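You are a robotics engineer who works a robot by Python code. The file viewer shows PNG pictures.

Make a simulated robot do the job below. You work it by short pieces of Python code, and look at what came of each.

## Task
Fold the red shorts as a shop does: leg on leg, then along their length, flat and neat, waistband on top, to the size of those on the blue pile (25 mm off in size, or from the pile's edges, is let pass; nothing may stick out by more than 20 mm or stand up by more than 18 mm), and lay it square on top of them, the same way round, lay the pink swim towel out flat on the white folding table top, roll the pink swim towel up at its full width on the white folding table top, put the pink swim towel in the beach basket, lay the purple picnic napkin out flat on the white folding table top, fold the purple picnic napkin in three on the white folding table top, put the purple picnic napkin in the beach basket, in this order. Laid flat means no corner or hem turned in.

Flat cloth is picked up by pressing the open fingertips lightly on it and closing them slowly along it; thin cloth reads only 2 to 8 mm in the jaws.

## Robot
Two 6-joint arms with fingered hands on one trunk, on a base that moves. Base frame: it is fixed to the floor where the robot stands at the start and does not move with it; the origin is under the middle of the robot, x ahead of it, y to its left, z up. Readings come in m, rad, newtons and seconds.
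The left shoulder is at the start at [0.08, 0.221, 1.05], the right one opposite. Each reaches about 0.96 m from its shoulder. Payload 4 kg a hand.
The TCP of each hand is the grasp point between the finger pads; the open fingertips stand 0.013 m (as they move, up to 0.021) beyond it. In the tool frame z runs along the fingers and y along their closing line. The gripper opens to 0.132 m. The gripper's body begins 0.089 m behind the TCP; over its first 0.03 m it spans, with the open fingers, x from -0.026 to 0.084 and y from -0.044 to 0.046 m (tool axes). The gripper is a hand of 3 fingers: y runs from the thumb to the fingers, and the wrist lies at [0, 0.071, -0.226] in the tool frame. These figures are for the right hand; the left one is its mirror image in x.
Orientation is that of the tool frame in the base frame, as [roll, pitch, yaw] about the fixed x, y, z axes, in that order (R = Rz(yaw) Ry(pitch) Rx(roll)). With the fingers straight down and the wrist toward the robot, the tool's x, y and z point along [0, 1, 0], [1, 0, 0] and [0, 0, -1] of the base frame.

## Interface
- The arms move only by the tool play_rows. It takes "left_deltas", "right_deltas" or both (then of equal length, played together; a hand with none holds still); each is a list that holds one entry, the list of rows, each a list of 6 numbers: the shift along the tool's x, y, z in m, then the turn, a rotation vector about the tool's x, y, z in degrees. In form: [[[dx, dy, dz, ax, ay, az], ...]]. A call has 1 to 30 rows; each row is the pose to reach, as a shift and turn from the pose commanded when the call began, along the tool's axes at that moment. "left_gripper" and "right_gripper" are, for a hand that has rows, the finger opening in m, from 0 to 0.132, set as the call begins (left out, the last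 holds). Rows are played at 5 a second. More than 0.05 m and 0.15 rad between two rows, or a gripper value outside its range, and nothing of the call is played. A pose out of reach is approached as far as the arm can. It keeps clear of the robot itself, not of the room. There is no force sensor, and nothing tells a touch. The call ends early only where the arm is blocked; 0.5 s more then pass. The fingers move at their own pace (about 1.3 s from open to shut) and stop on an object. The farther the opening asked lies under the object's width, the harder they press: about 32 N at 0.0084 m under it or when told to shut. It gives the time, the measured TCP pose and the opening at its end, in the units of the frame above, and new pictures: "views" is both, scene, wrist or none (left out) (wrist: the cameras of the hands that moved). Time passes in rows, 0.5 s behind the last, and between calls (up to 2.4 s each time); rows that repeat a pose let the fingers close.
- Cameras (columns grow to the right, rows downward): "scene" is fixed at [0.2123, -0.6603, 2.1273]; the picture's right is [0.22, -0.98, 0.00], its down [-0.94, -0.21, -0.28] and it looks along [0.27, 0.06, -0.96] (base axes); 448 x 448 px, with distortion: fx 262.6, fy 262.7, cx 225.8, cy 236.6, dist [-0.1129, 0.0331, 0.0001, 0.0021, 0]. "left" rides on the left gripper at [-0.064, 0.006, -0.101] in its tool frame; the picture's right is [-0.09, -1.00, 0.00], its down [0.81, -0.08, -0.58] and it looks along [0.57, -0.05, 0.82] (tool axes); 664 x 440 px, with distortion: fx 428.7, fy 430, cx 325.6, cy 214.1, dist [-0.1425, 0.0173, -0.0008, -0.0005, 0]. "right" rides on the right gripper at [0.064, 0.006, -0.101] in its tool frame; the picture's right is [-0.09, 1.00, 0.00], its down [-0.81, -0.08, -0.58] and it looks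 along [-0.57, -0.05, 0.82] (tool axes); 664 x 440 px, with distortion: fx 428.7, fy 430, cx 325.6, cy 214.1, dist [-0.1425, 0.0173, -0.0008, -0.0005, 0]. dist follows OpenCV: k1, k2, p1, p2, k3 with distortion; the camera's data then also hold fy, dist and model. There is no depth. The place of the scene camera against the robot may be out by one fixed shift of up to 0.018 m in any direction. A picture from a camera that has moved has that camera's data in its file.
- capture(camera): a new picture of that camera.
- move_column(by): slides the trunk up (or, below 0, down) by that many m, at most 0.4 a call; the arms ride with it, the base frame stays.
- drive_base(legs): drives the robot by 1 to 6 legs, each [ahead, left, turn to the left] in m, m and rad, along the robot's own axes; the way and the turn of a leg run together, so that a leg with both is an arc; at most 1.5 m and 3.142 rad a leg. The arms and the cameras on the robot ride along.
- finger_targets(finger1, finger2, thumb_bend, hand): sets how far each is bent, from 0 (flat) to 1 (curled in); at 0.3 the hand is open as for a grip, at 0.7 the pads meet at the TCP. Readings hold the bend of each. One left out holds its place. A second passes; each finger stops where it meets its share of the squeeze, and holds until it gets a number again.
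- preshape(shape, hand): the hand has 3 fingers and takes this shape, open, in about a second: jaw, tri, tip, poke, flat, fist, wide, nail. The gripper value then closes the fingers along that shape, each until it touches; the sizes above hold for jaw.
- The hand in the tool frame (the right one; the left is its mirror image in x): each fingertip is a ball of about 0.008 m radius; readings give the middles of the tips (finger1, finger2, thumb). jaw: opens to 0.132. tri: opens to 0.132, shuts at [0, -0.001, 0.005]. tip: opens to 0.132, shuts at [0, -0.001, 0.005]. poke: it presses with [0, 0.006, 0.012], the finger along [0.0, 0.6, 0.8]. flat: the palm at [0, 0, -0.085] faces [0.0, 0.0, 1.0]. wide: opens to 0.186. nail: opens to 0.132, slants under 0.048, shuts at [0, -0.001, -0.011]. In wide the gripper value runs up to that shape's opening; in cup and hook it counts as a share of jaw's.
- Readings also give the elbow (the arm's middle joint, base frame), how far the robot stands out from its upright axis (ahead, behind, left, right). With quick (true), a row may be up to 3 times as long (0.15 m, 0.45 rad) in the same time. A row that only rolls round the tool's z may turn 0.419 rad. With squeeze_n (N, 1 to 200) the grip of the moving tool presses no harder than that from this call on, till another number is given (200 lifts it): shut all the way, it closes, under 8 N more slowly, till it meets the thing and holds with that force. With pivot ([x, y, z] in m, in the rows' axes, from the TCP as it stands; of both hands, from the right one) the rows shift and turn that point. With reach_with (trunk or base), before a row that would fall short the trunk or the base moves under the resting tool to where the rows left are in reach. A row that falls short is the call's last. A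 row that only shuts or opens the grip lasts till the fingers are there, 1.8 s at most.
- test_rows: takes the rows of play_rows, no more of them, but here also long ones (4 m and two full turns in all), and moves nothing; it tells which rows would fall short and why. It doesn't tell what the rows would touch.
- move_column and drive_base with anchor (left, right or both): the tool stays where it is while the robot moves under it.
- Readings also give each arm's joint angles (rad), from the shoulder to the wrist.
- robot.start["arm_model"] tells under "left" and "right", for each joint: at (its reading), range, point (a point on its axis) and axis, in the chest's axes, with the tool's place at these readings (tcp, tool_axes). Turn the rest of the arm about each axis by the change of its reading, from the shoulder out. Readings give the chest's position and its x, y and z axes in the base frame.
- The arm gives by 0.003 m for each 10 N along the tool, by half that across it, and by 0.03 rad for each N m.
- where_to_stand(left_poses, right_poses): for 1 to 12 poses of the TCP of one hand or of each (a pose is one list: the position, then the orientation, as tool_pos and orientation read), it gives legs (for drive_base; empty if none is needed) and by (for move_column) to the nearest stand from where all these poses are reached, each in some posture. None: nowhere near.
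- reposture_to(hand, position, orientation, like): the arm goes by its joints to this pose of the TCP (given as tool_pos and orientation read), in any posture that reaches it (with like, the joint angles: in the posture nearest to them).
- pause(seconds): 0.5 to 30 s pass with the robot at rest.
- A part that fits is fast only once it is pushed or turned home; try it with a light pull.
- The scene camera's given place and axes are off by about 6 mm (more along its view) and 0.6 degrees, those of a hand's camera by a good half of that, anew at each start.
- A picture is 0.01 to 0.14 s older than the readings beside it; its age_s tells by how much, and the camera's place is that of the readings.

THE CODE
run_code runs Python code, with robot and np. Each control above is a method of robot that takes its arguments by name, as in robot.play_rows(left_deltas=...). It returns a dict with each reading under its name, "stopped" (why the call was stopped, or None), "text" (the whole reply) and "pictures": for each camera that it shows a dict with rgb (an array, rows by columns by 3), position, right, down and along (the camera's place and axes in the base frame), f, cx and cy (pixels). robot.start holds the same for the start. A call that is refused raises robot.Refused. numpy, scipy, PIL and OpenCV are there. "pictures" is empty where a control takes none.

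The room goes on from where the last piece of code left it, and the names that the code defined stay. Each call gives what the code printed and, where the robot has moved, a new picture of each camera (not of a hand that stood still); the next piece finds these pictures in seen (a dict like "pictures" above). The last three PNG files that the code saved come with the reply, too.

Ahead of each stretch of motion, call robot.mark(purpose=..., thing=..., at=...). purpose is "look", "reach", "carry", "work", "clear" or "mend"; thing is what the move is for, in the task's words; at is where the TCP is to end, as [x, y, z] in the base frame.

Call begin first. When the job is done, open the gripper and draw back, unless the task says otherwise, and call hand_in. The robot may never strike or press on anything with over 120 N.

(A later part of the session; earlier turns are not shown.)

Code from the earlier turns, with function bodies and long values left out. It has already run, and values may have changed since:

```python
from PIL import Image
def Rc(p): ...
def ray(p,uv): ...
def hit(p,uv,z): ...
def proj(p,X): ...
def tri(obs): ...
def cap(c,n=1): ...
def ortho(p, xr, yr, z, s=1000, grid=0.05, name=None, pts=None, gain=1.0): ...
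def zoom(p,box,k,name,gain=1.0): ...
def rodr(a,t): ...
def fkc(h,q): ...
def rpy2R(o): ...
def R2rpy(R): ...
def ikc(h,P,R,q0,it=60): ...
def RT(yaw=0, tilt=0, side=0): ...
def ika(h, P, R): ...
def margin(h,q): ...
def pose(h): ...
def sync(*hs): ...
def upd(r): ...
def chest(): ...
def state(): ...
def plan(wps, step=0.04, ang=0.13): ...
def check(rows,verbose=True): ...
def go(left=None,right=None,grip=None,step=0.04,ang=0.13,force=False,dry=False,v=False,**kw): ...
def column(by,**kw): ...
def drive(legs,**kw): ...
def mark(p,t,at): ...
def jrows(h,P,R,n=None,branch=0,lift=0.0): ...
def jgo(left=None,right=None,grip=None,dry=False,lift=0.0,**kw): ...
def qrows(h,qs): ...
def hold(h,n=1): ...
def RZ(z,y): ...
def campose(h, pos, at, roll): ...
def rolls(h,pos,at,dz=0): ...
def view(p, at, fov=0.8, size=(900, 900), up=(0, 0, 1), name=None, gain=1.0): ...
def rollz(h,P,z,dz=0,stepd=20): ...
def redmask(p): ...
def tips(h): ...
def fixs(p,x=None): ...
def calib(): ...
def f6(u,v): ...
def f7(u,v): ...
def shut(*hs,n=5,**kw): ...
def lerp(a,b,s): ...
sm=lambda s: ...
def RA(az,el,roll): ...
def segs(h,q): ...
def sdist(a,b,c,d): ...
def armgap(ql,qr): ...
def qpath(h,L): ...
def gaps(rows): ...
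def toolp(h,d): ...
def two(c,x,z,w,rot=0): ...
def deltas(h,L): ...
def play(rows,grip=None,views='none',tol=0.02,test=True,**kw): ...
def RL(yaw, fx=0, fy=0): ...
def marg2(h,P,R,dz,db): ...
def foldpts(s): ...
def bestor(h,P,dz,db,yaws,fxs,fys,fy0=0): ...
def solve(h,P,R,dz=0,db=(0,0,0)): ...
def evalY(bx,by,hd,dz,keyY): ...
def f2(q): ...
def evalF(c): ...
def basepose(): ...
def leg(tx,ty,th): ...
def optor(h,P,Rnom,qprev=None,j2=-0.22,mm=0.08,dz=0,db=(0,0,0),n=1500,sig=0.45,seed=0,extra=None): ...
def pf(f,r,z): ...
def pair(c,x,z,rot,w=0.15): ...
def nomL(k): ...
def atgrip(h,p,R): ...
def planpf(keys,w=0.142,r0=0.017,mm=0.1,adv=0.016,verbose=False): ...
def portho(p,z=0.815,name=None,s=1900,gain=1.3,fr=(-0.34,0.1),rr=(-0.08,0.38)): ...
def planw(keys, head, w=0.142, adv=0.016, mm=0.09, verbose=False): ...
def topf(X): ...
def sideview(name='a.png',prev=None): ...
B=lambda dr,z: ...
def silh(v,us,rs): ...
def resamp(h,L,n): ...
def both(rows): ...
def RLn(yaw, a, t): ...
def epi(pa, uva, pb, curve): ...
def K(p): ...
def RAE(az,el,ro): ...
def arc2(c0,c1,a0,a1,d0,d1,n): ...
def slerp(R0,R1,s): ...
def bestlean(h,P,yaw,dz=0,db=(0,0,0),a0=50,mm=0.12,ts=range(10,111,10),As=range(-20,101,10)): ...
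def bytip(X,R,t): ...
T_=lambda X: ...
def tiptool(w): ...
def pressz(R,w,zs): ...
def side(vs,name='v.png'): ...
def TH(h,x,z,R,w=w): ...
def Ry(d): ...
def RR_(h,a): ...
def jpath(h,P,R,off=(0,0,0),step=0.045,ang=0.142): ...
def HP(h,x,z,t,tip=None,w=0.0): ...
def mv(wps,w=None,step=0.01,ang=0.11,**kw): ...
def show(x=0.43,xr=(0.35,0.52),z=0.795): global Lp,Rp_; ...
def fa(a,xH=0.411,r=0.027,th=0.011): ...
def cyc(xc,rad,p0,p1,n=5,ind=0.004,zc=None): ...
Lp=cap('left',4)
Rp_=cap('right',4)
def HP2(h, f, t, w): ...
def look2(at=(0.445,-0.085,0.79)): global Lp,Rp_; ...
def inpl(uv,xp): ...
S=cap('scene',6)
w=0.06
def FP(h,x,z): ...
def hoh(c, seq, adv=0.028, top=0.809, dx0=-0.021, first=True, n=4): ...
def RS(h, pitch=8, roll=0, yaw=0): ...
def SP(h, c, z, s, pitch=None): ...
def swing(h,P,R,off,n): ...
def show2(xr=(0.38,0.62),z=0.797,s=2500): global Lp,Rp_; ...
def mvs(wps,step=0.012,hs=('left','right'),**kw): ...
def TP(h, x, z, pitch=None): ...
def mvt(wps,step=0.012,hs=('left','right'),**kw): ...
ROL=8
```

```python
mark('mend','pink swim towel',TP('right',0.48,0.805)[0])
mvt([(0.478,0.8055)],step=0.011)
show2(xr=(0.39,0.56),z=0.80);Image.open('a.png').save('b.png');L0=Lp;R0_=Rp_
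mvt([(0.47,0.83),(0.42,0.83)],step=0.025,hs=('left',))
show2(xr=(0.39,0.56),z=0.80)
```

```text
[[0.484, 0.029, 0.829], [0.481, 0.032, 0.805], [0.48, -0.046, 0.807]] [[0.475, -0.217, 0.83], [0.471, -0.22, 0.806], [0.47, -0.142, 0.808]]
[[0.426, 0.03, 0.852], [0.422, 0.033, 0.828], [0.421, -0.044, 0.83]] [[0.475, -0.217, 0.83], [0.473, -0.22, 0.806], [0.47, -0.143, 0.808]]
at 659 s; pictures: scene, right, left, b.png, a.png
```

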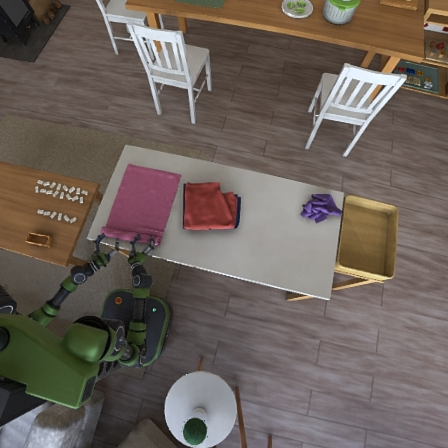

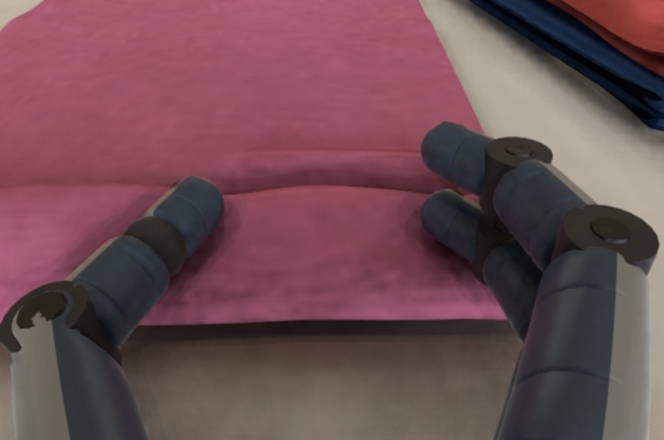

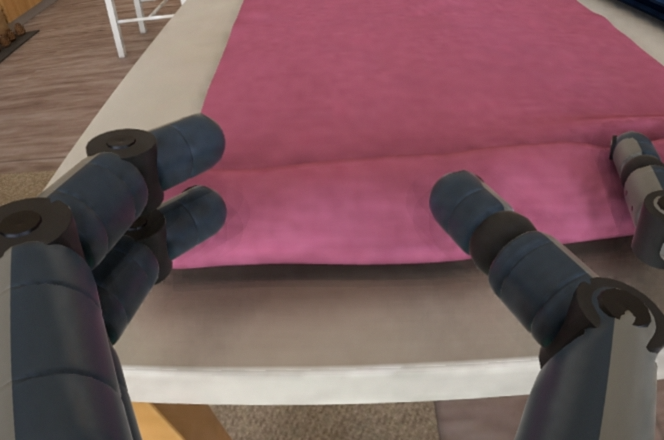

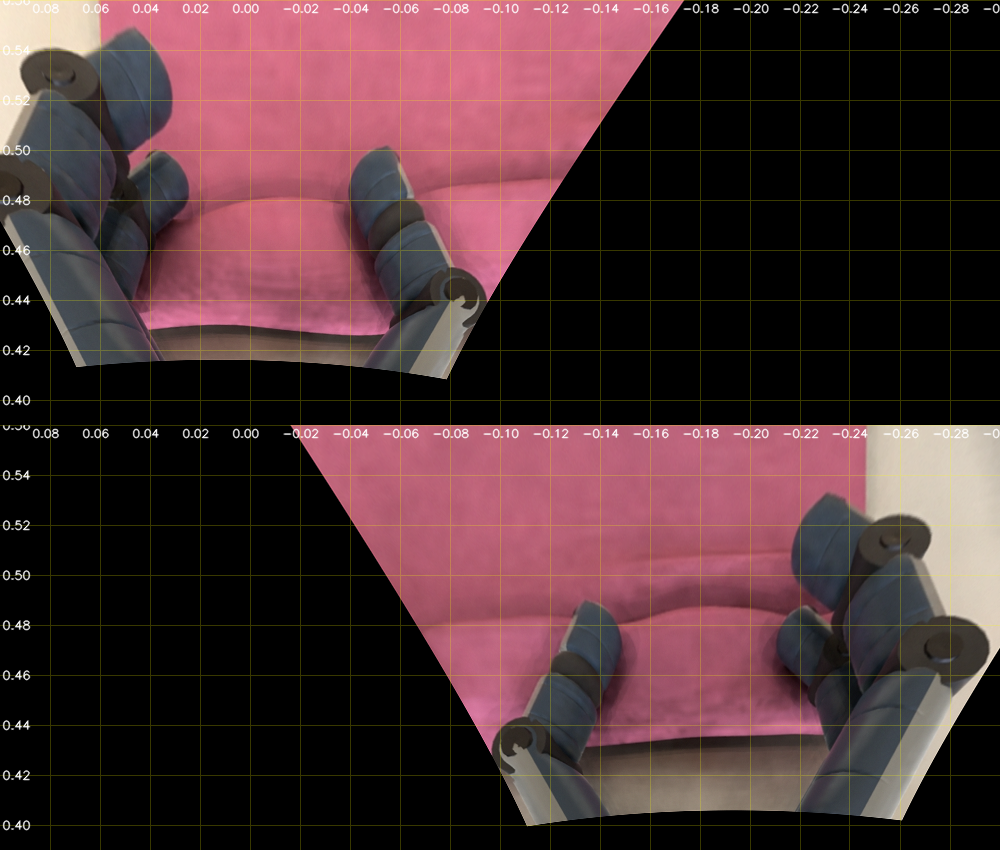

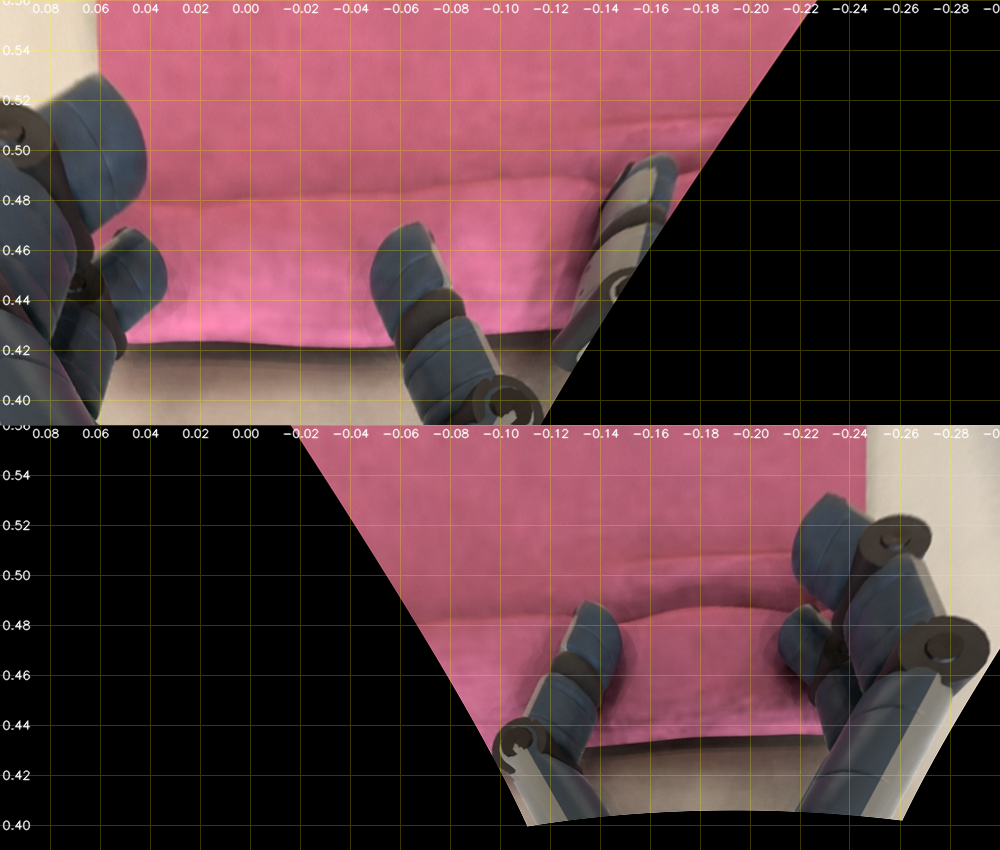

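```python
DZ={'left':-0.001,'right':0.0};DX={'left':0.0,'right':0.0}
def mv2(L,Rr,step=0.02):
    d={}
    if L: d['left']=[TP('left',*a) for a in L]
    if Rr: d['right']=[TP('right',*a) for a in Rr]
    rows=plan(d,step,0.1);assert check(rows,False);g=gaps(rows).min();assert g>0.02,g
    return play(rows)
mark('work','pink swim towel',TP('right',0.52,0.816)[0])
mv2([(0.413,0.812),(0.418,0.7925)],[(0.468,0.806),(0.463,0.806)])
mv2(None,[(0.458,0.826),(0.418,0.824),(0.413,0.808),(0.418,0.7925)],step=0.025)
show2(xr=(0.39,0.56),z=0.80);Image.open('a.png').save('b.png')
mvt([(0.425,0.7935),(0.435,0.802),(0.451,0.811),(0.471,0.817)],step=0.008)
show2(xr=(0.41,0.58),z=0.80)
```

```text
[[0.42, 0.028, 0.817], [0.416, 0.031, 0.793], [0.415, -0.046, 0.795]] [[0.419, -0.217, 0.817], [0.415, -0.22, 0.793], [0.414, -0.142, 0.795]]
[[0.473, 0.028, 0.841], [0.47, 0.031, 0.816], [0.469, -0.047, 0.818]] [[0.472, -0.217, 0.84], [0.467, -0.22, 0.816], [0.467, -0.143, 0.818]]
at 665 s; pictures: scene, right, left, b.png, a.png
```

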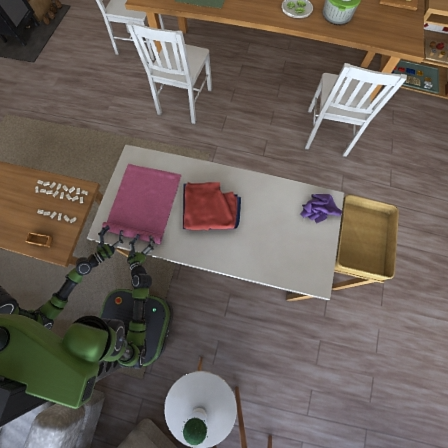

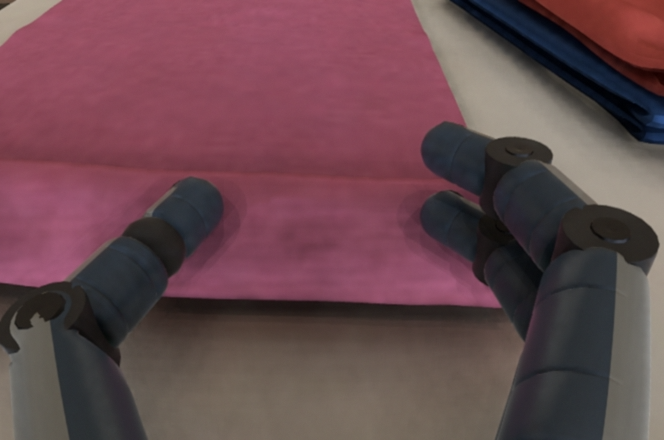

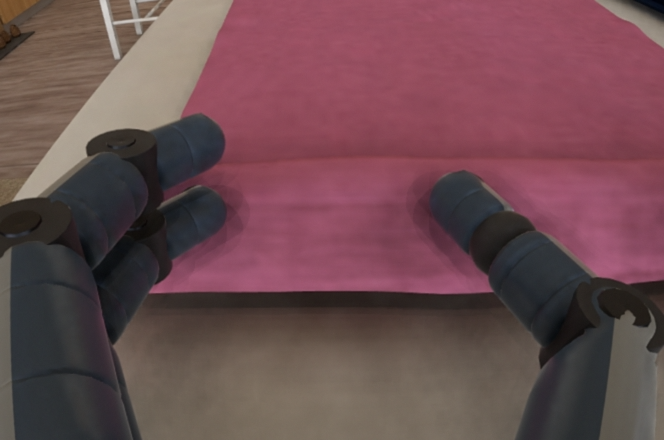

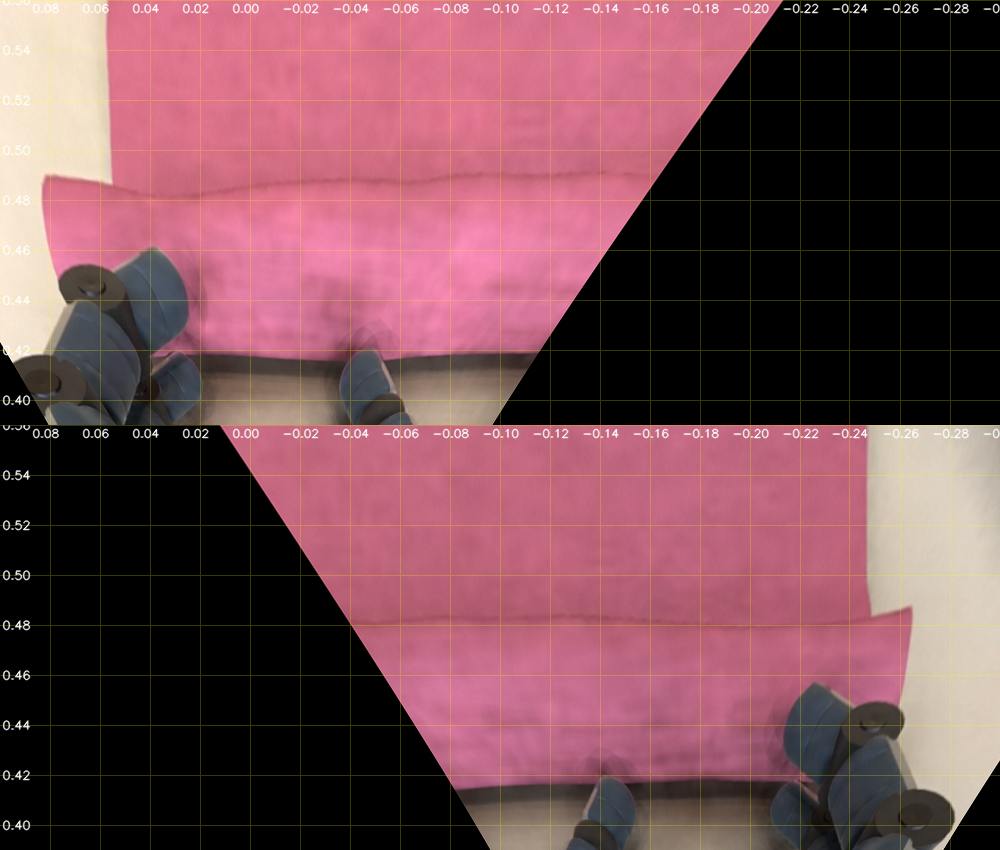

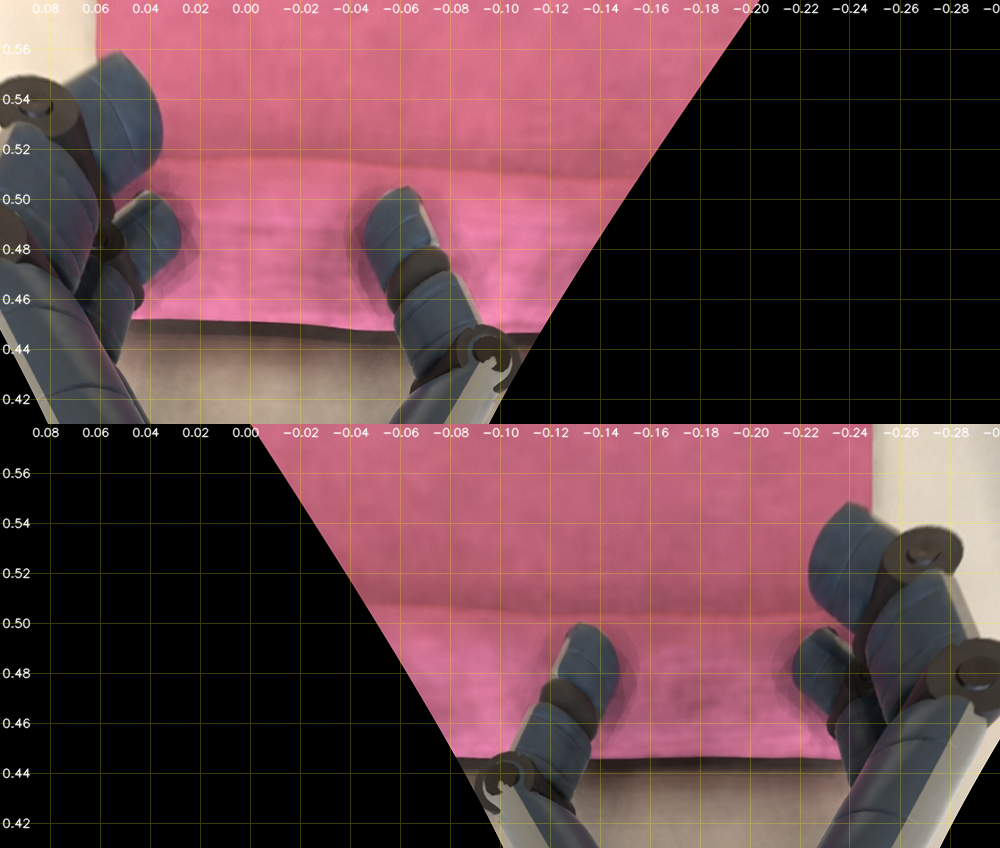

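```python
DZ={'left':0.0,'right':-0.0005}
mvt([(0.485,0.814),(0.525,0.8125)],step=0.009)
show2(xr=(0.43,0.60),z=0.80)
```

```text
[[0.527, 0.027, 0.838], [0.524, 0.03, 0.814], [0.522, -0.048, 0.816]] [[0.526, -0.217, 0.836], [0.522, -0.22, 0.812], [0.521, -0.143, 0.814]]
at 668 s; pictures: scene, right, left, a.png
```

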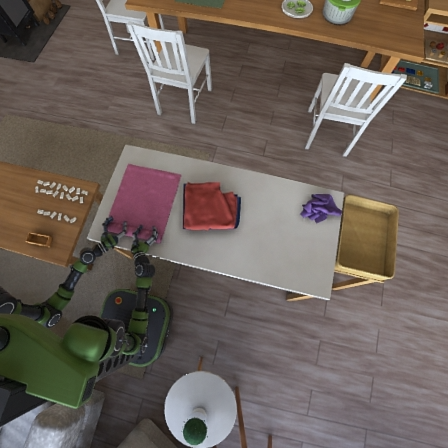

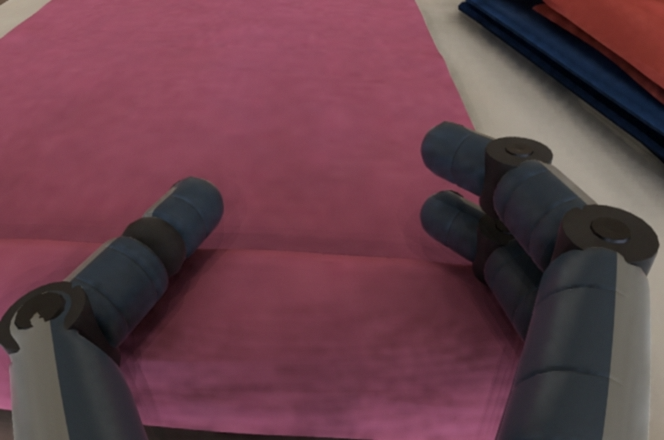

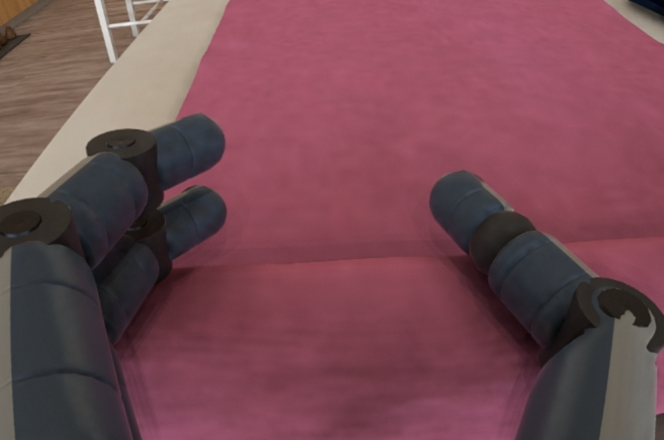

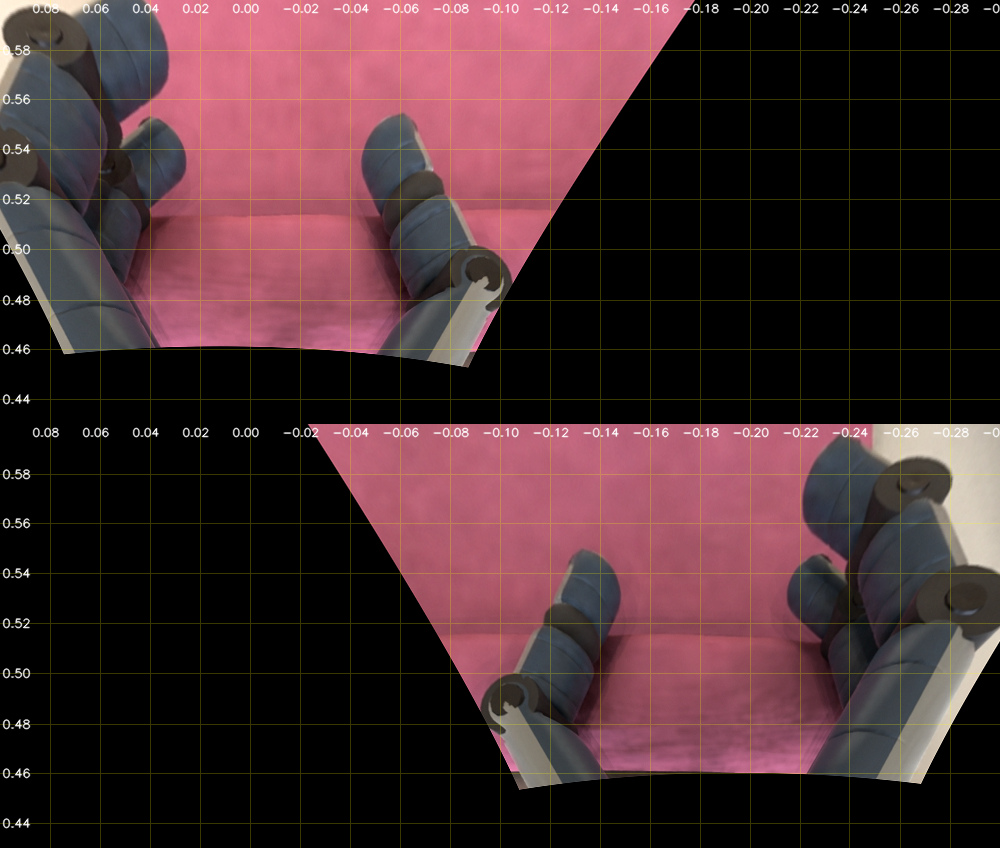

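```python
PIT=14;DZ={'left':-0.0015,'right':-0.0005};DX={'left':0.001,'right':0.002}
R=RS('right',PIT,ROL);tp=R@np.array([-0.012,w/2+0.008,0.007])
print(min((R@np.array([a,b,c])-tp)[2] for a in(-0.028,) for b in(-0.046,0.046) for c in(-0.089,)))
def sil(p,y,x0,x1,z=0.80):
    im=ortho(p,(x0,x1),(y-0.008,y+0.008),z,s=2000,grid=0).astype(float).mean(1);xs=x1-(np.arange(len(im))+.5)/2000
    return xs,im
mark('work','pink swim towel',TP('right',0.53,0.813)[0])
mvt([(0.515,0.826),(0.445,0.826),(0.437,0.808),(0.441,0.792)],step=0.03)
show2(xr=(0.41,0.58),z=0.80)
```

```text
-0.0034924254881392447
[[0.446, 0.029, 0.815], [0.441, 0.032, 0.791], [0.439, -0.046, 0.793]] [[0.446, -0.216, 0.813], [0.44, -0.219, 0.789], [0.44, -0.141, 0.791]]
at 670 s; pictures: scene, right, left, a.png
```

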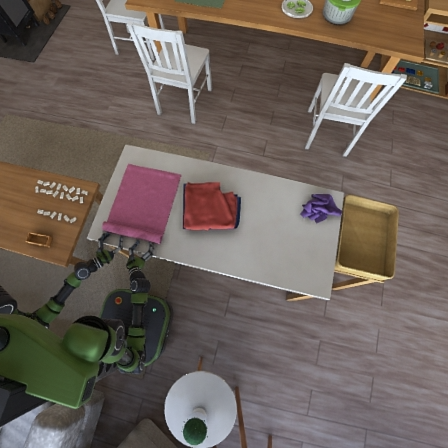

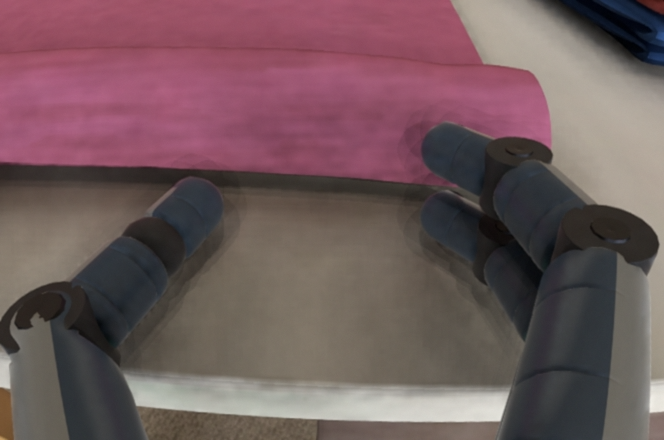

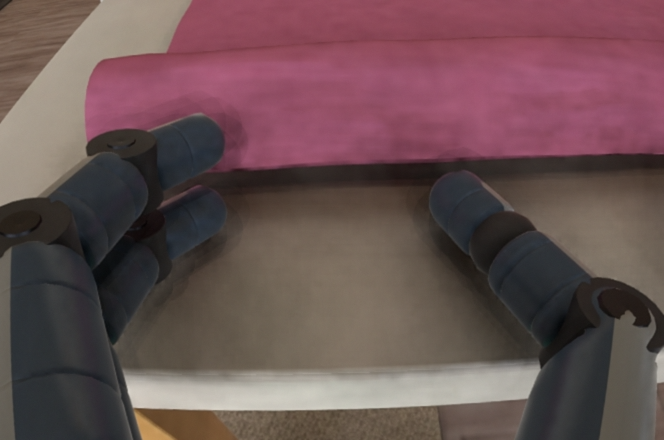

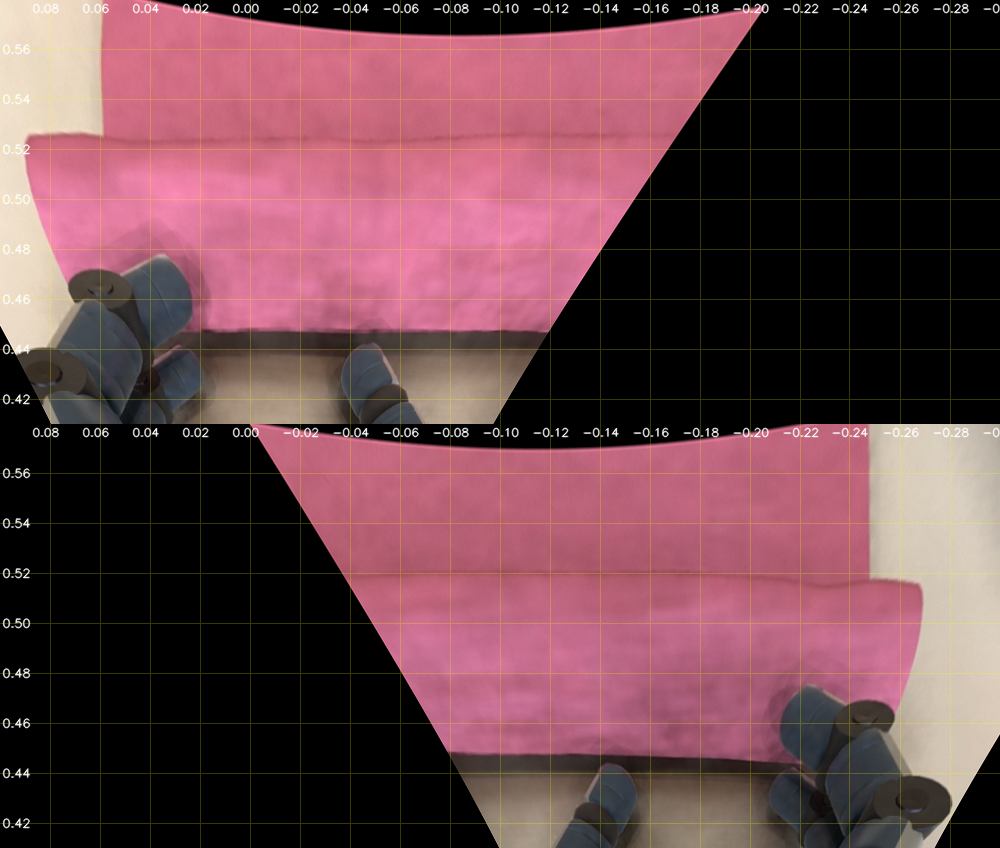

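```python
DZ={'left':-0.001,'right':0.0005};DX={'left':0.001,'right':0.001}
mvt([(0.45,0.7935),(0.461,0.803),(0.477,0.812),(0.497,0.8165),(0.53,0.8155)],step=0.009)
show2(xr=(0.46,0.63),z=0.80)
```

```text
[[0.535, 0.025, 0.838], [0.53, 0.028, 0.815], [0.529, -0.051, 0.816]] [[0.533, -0.216, 0.84], [0.527, -0.219, 0.816], [0.527, -0.142, 0.818]]
at 674 s; pictures: scene, right, left, a.png
```

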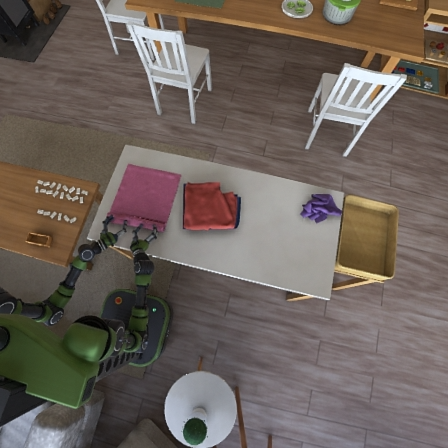

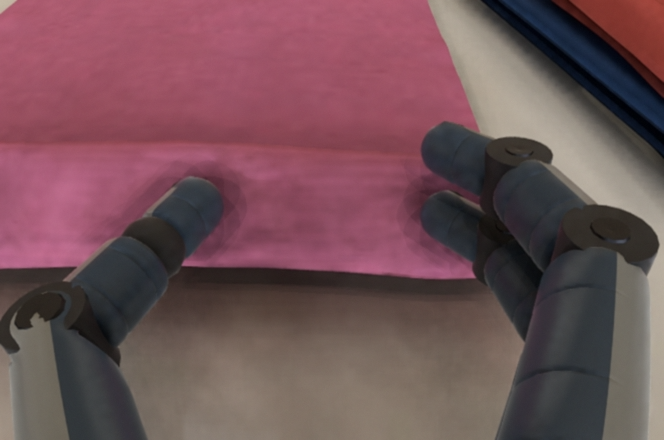

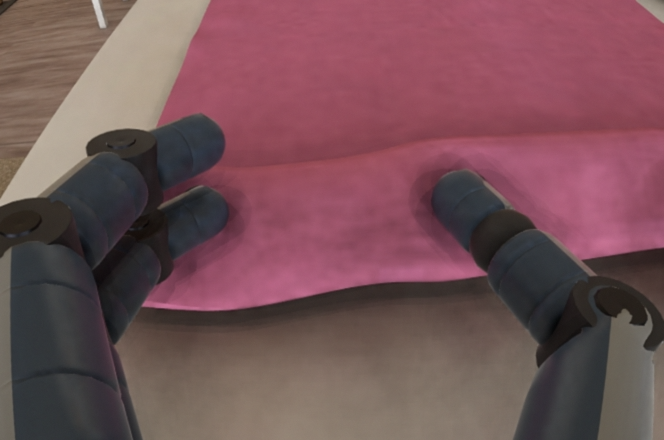

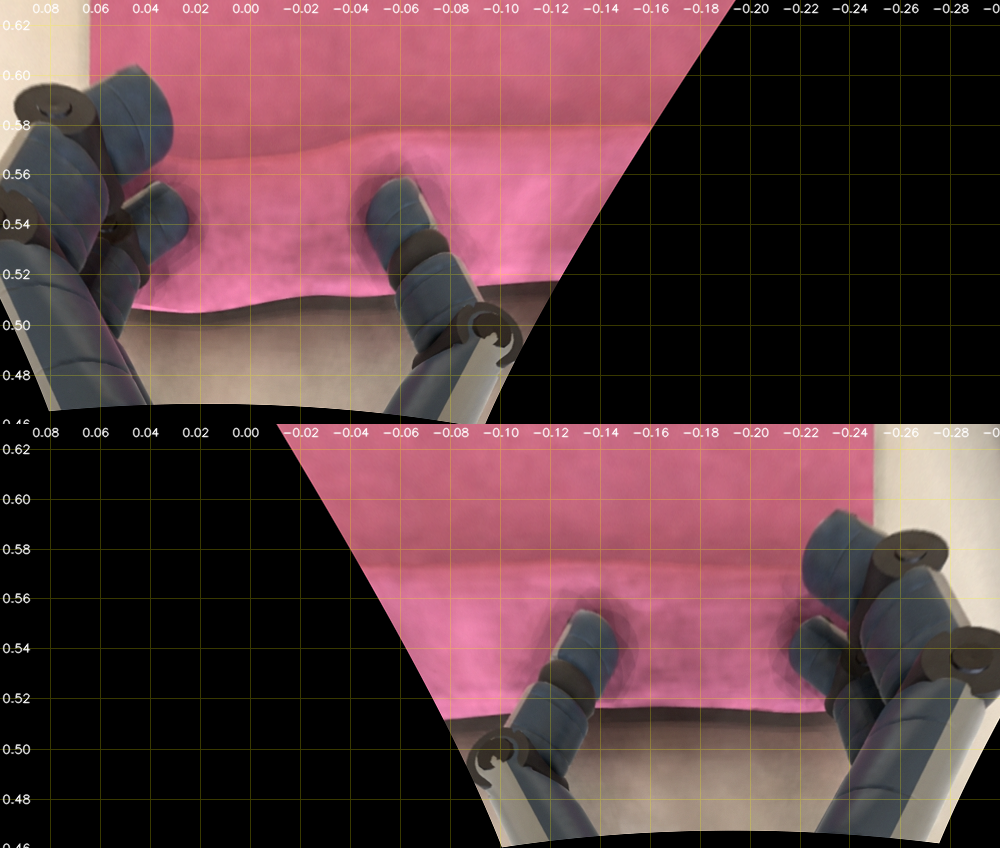

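```python
def top(n=4,xr=(0.4,0.95),name='a.png'):
    global S
    S=fixs(cap('scene',n));ortho(S,xr,(-0.35,0.15),0.79,s=1600,name=name,gain=1.3)
top()
```

```text
at 674 s; pictures: a.png
```

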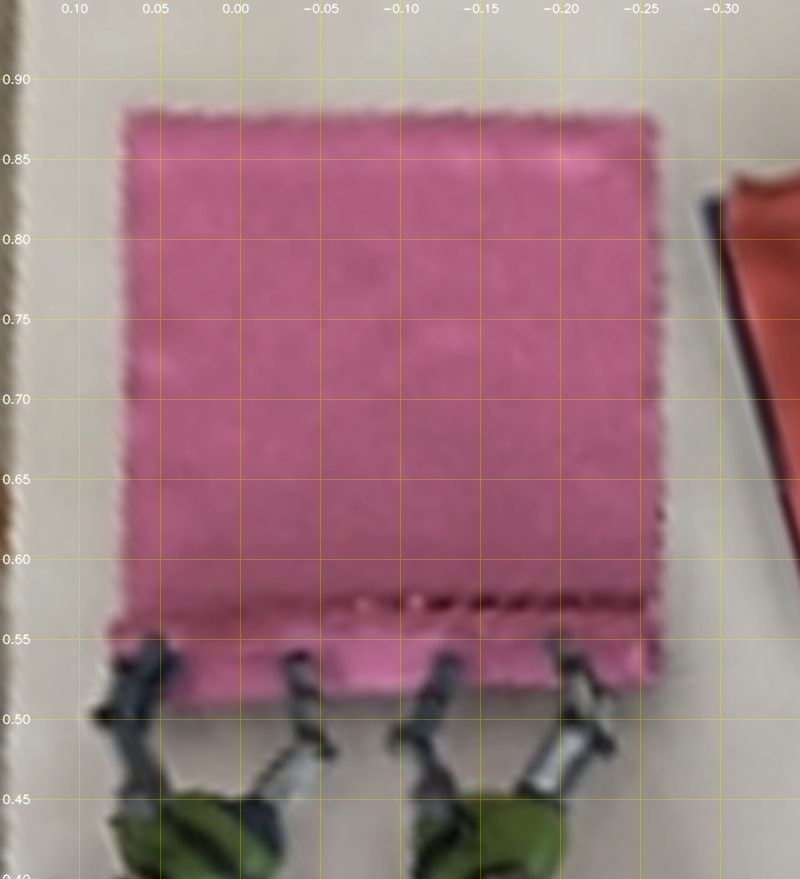

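```python
S=fixs(cap('scene',12))
a=ortho(S,(0.46,0.68),(-0.32,0.12),0.79,s=2400,gain=1.4,grid=0)
Lp=cap('left',3);Rp_=cap('right',3)
b=view(Rp_,(0.57,-0.18,0.80),fov=0.07,size=(1056,400),gain=1.5)['rgb']
Image.fromarray(np.vstack([a,b])).save('a.png')
```

```text
at 674 s; pictures: a.png
```

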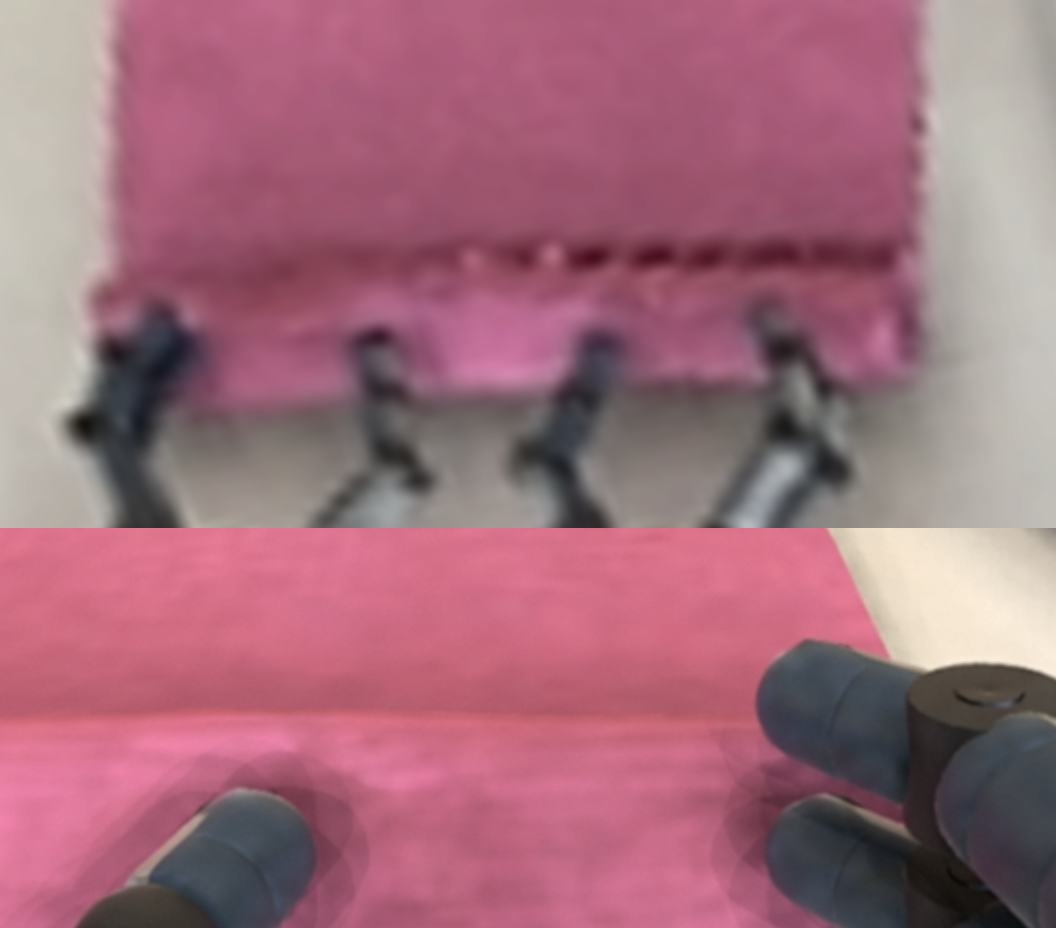

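```python
mvt([(0.54,0.824),(0.55,0.819),(0.551,0.809),(0.512,0.809)],step=[0.012,0.012,0.006,0.011])
show2(xr=(0.43,0.60),z=0.80);top(name='b.png')
```

```text
[[0.518, 0.027, 0.833], [0.512, 0.031, 0.809], [0.511, -0.049, 0.81]] [[0.516, -0.217, 0.833], [0.511, -0.22, 0.809], [0.511, -0.141, 0.81]]
at 677 s; pictures: scene, right, left, a.png, b.png
```

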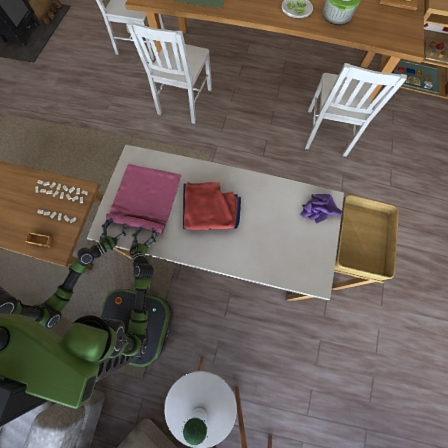

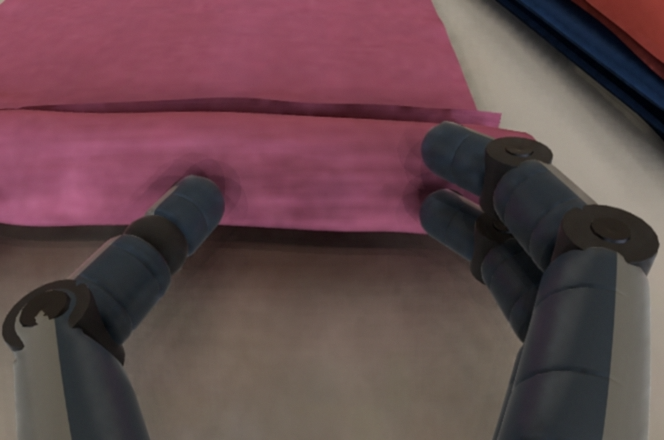

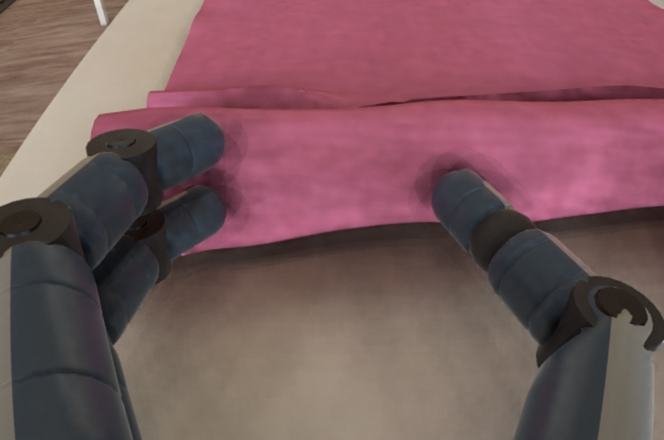

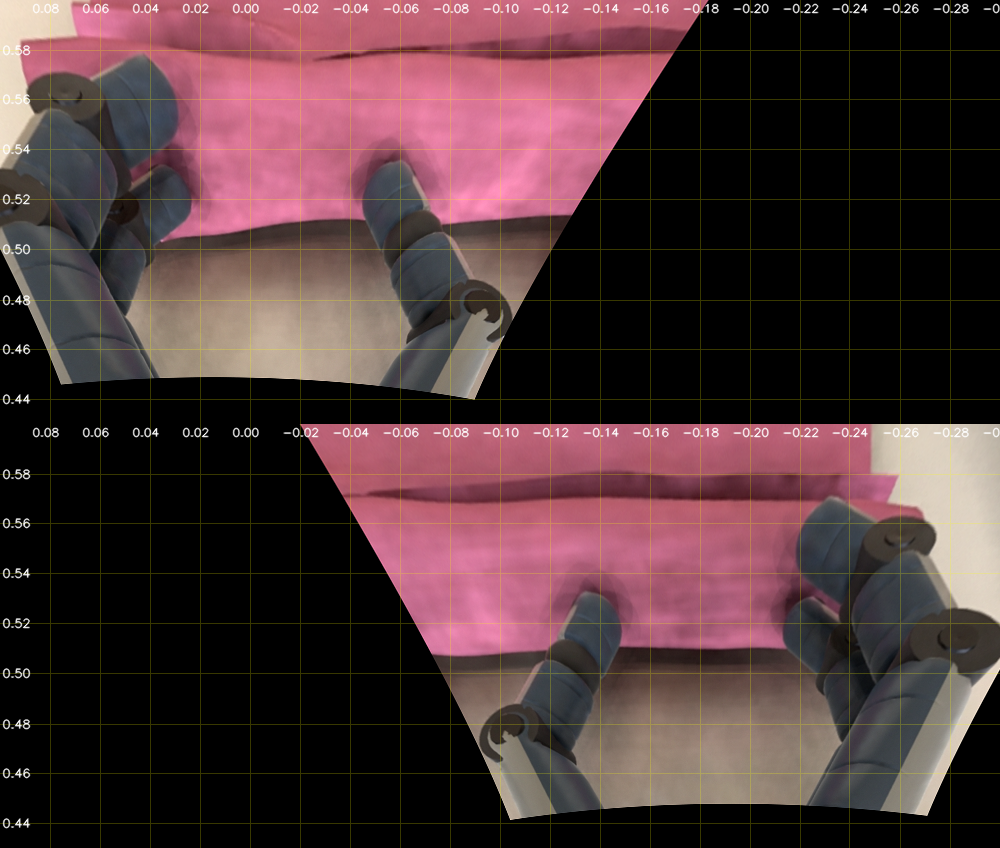

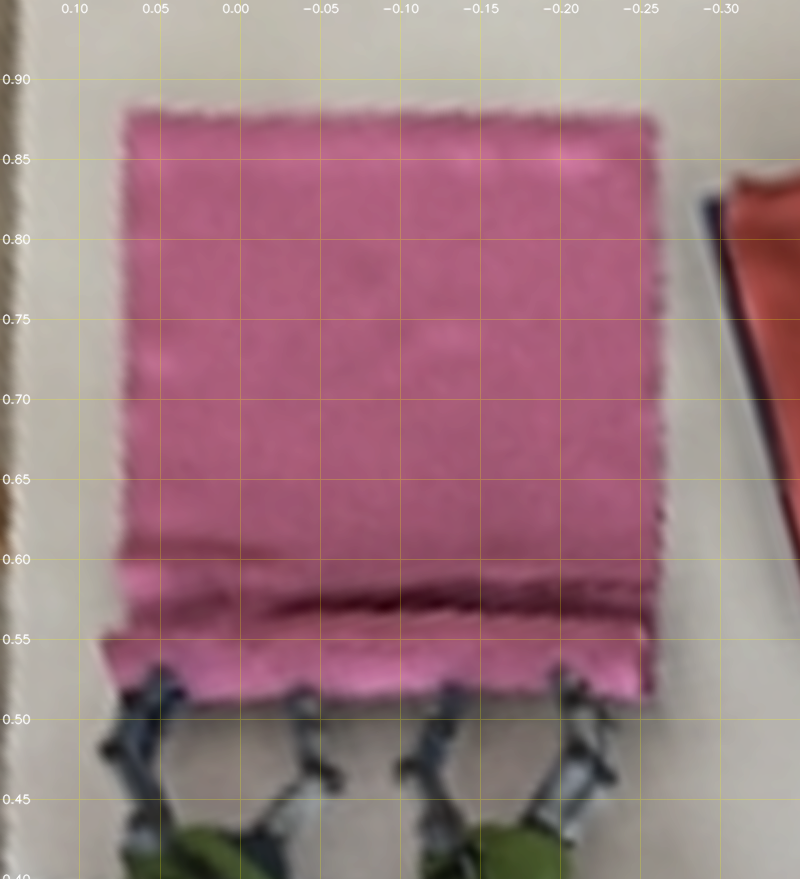

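```python
mark('mend','pink swim towel',TP('right',0.46,0.805)[0])
mvt([(0.478,0.815),(0.47,0.835)],step=0.012)
show2(xr=(0.43,0.62),z=0.80);top(name='b.png')
```

```text
[[0.476, 0.028, 0.857], [0.47, 0.032, 0.834], [0.469, -0.048, 0.835]] [[0.474, -0.218, 0.858], [0.469, -0.221, 0.834], [0.469, -0.142, 0.836]]
at 678 s; pictures: scene, right, left, a.png, b.png
```

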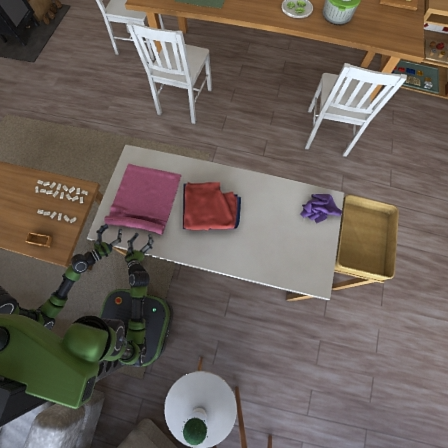

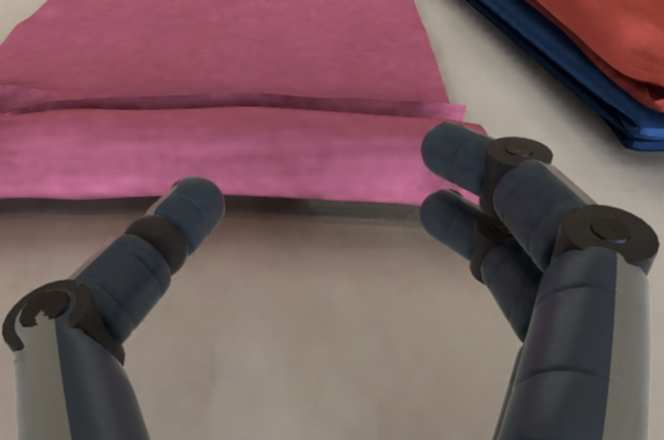

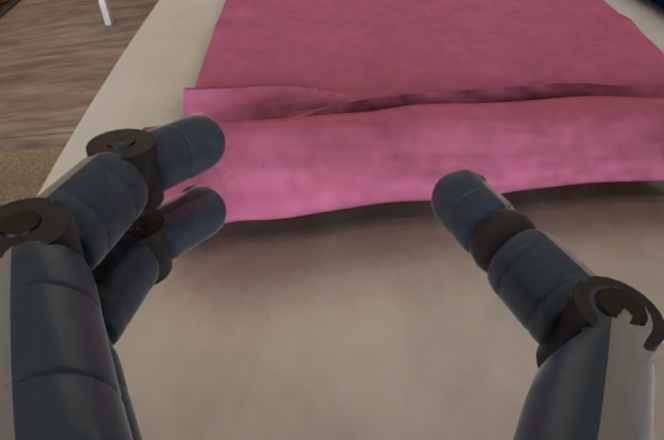

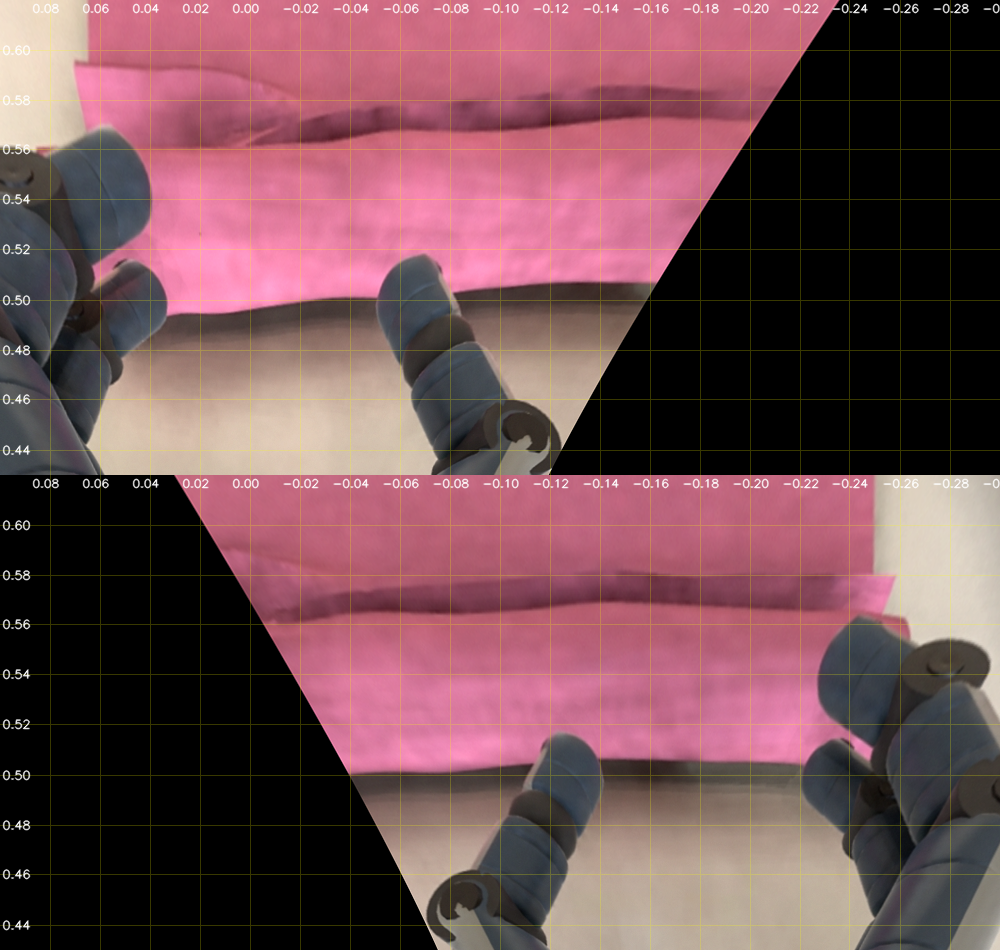

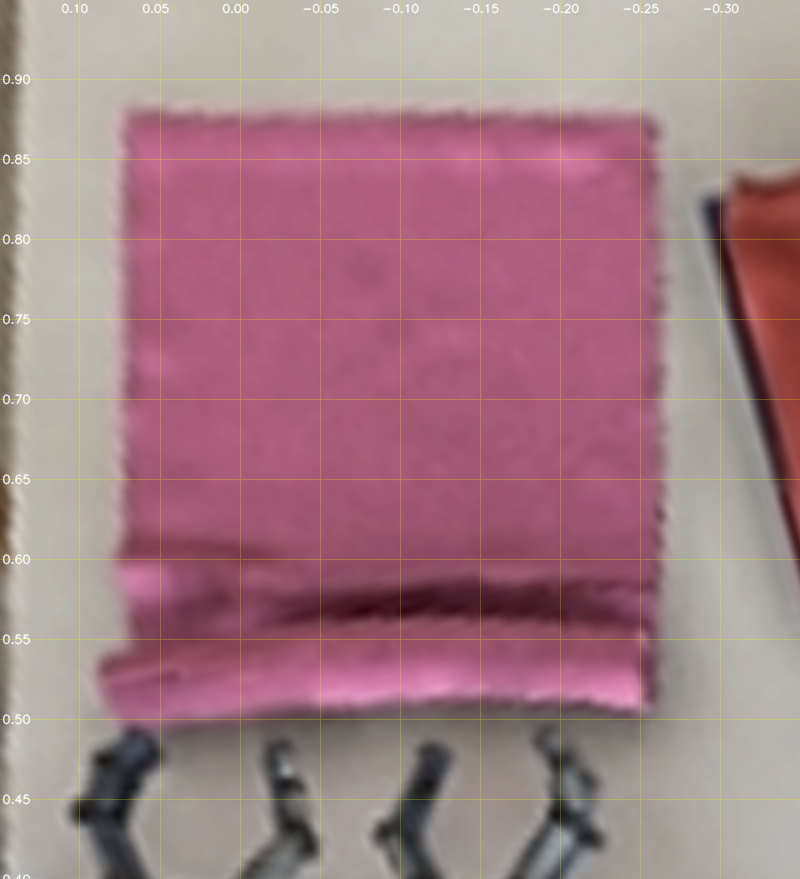

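```python
DX={'left':-0.003,'right':0.001}
wp=[(0.52,0.848,40),(0.566,0.835,60),(0.567,0.80,60),(0.567,0.7895,60)]
rows=plan({h:[TP(h,*a) for a in wp] for h in ('left','right')},[0.03,0.03,0.015,0.006],0.13)
print(check(rows),gaps(rows).min())
print((RS('right',60,ROL)@tiptool(w).T).T.round(3))
```

```text
chk left n 12 margin 0.36 elbowz 0.85 jump 0.19 qend [-0.2   0.26  0.    1.8   0.62 -1.52  1.59]  []
chk right n 12 margin 0.30 elbowz 0.84 jump 0.20 qend [-0.09  0.26  0.    1.82  0.64 -1.61  1.51]  []
True 0.06145279391815555
[[ 0.018 -0.036  0.002]
 [-0.002 -0.039 -0.01 ]
 [-0.002  0.038 -0.007]]
at 678 s; pictures: none, as the robot has not moved
```

```python
ROL=12
wp=[(0.52,0.848,40),(0.566,0.835,60),(0.568,0.80,60),(0.568,0.790,60)]
mark('mend','pink swim towel',TP('right',0.535,0.79,60)[0])
rows=plan({h:[TP(h,*a) for a in wp] for h in ('left','right')},[0.03,0.03,0.015,0.006],0.13);assert check(rows,False);play(rows)
print(tips('left').round(3).tolist(),tips('right').round(3).tolist())
mvt([(0.538,0.790,60)],step=0.008)
show2(xr=(0.43,0.62),z=0.80);top(name='b.png')
```

```text
[[0.586, 0.025, 0.807], [0.565, 0.03, 0.795], [0.56, -0.048, 0.796]] [[0.589, -0.215, 0.808], [0.568, -0.219, 0.796], [0.564, -0.142, 0.797]]
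[[0.558, 0.025, 0.807], [0.537, 0.031, 0.795], [0.532, -0.047, 0.795]] [[0.559, -0.216, 0.808], [0.538, -0.221, 0.796], [0.535, -0.143, 0.795]]
at 683 s; pictures: scene, right, left, a.png, b.png
```

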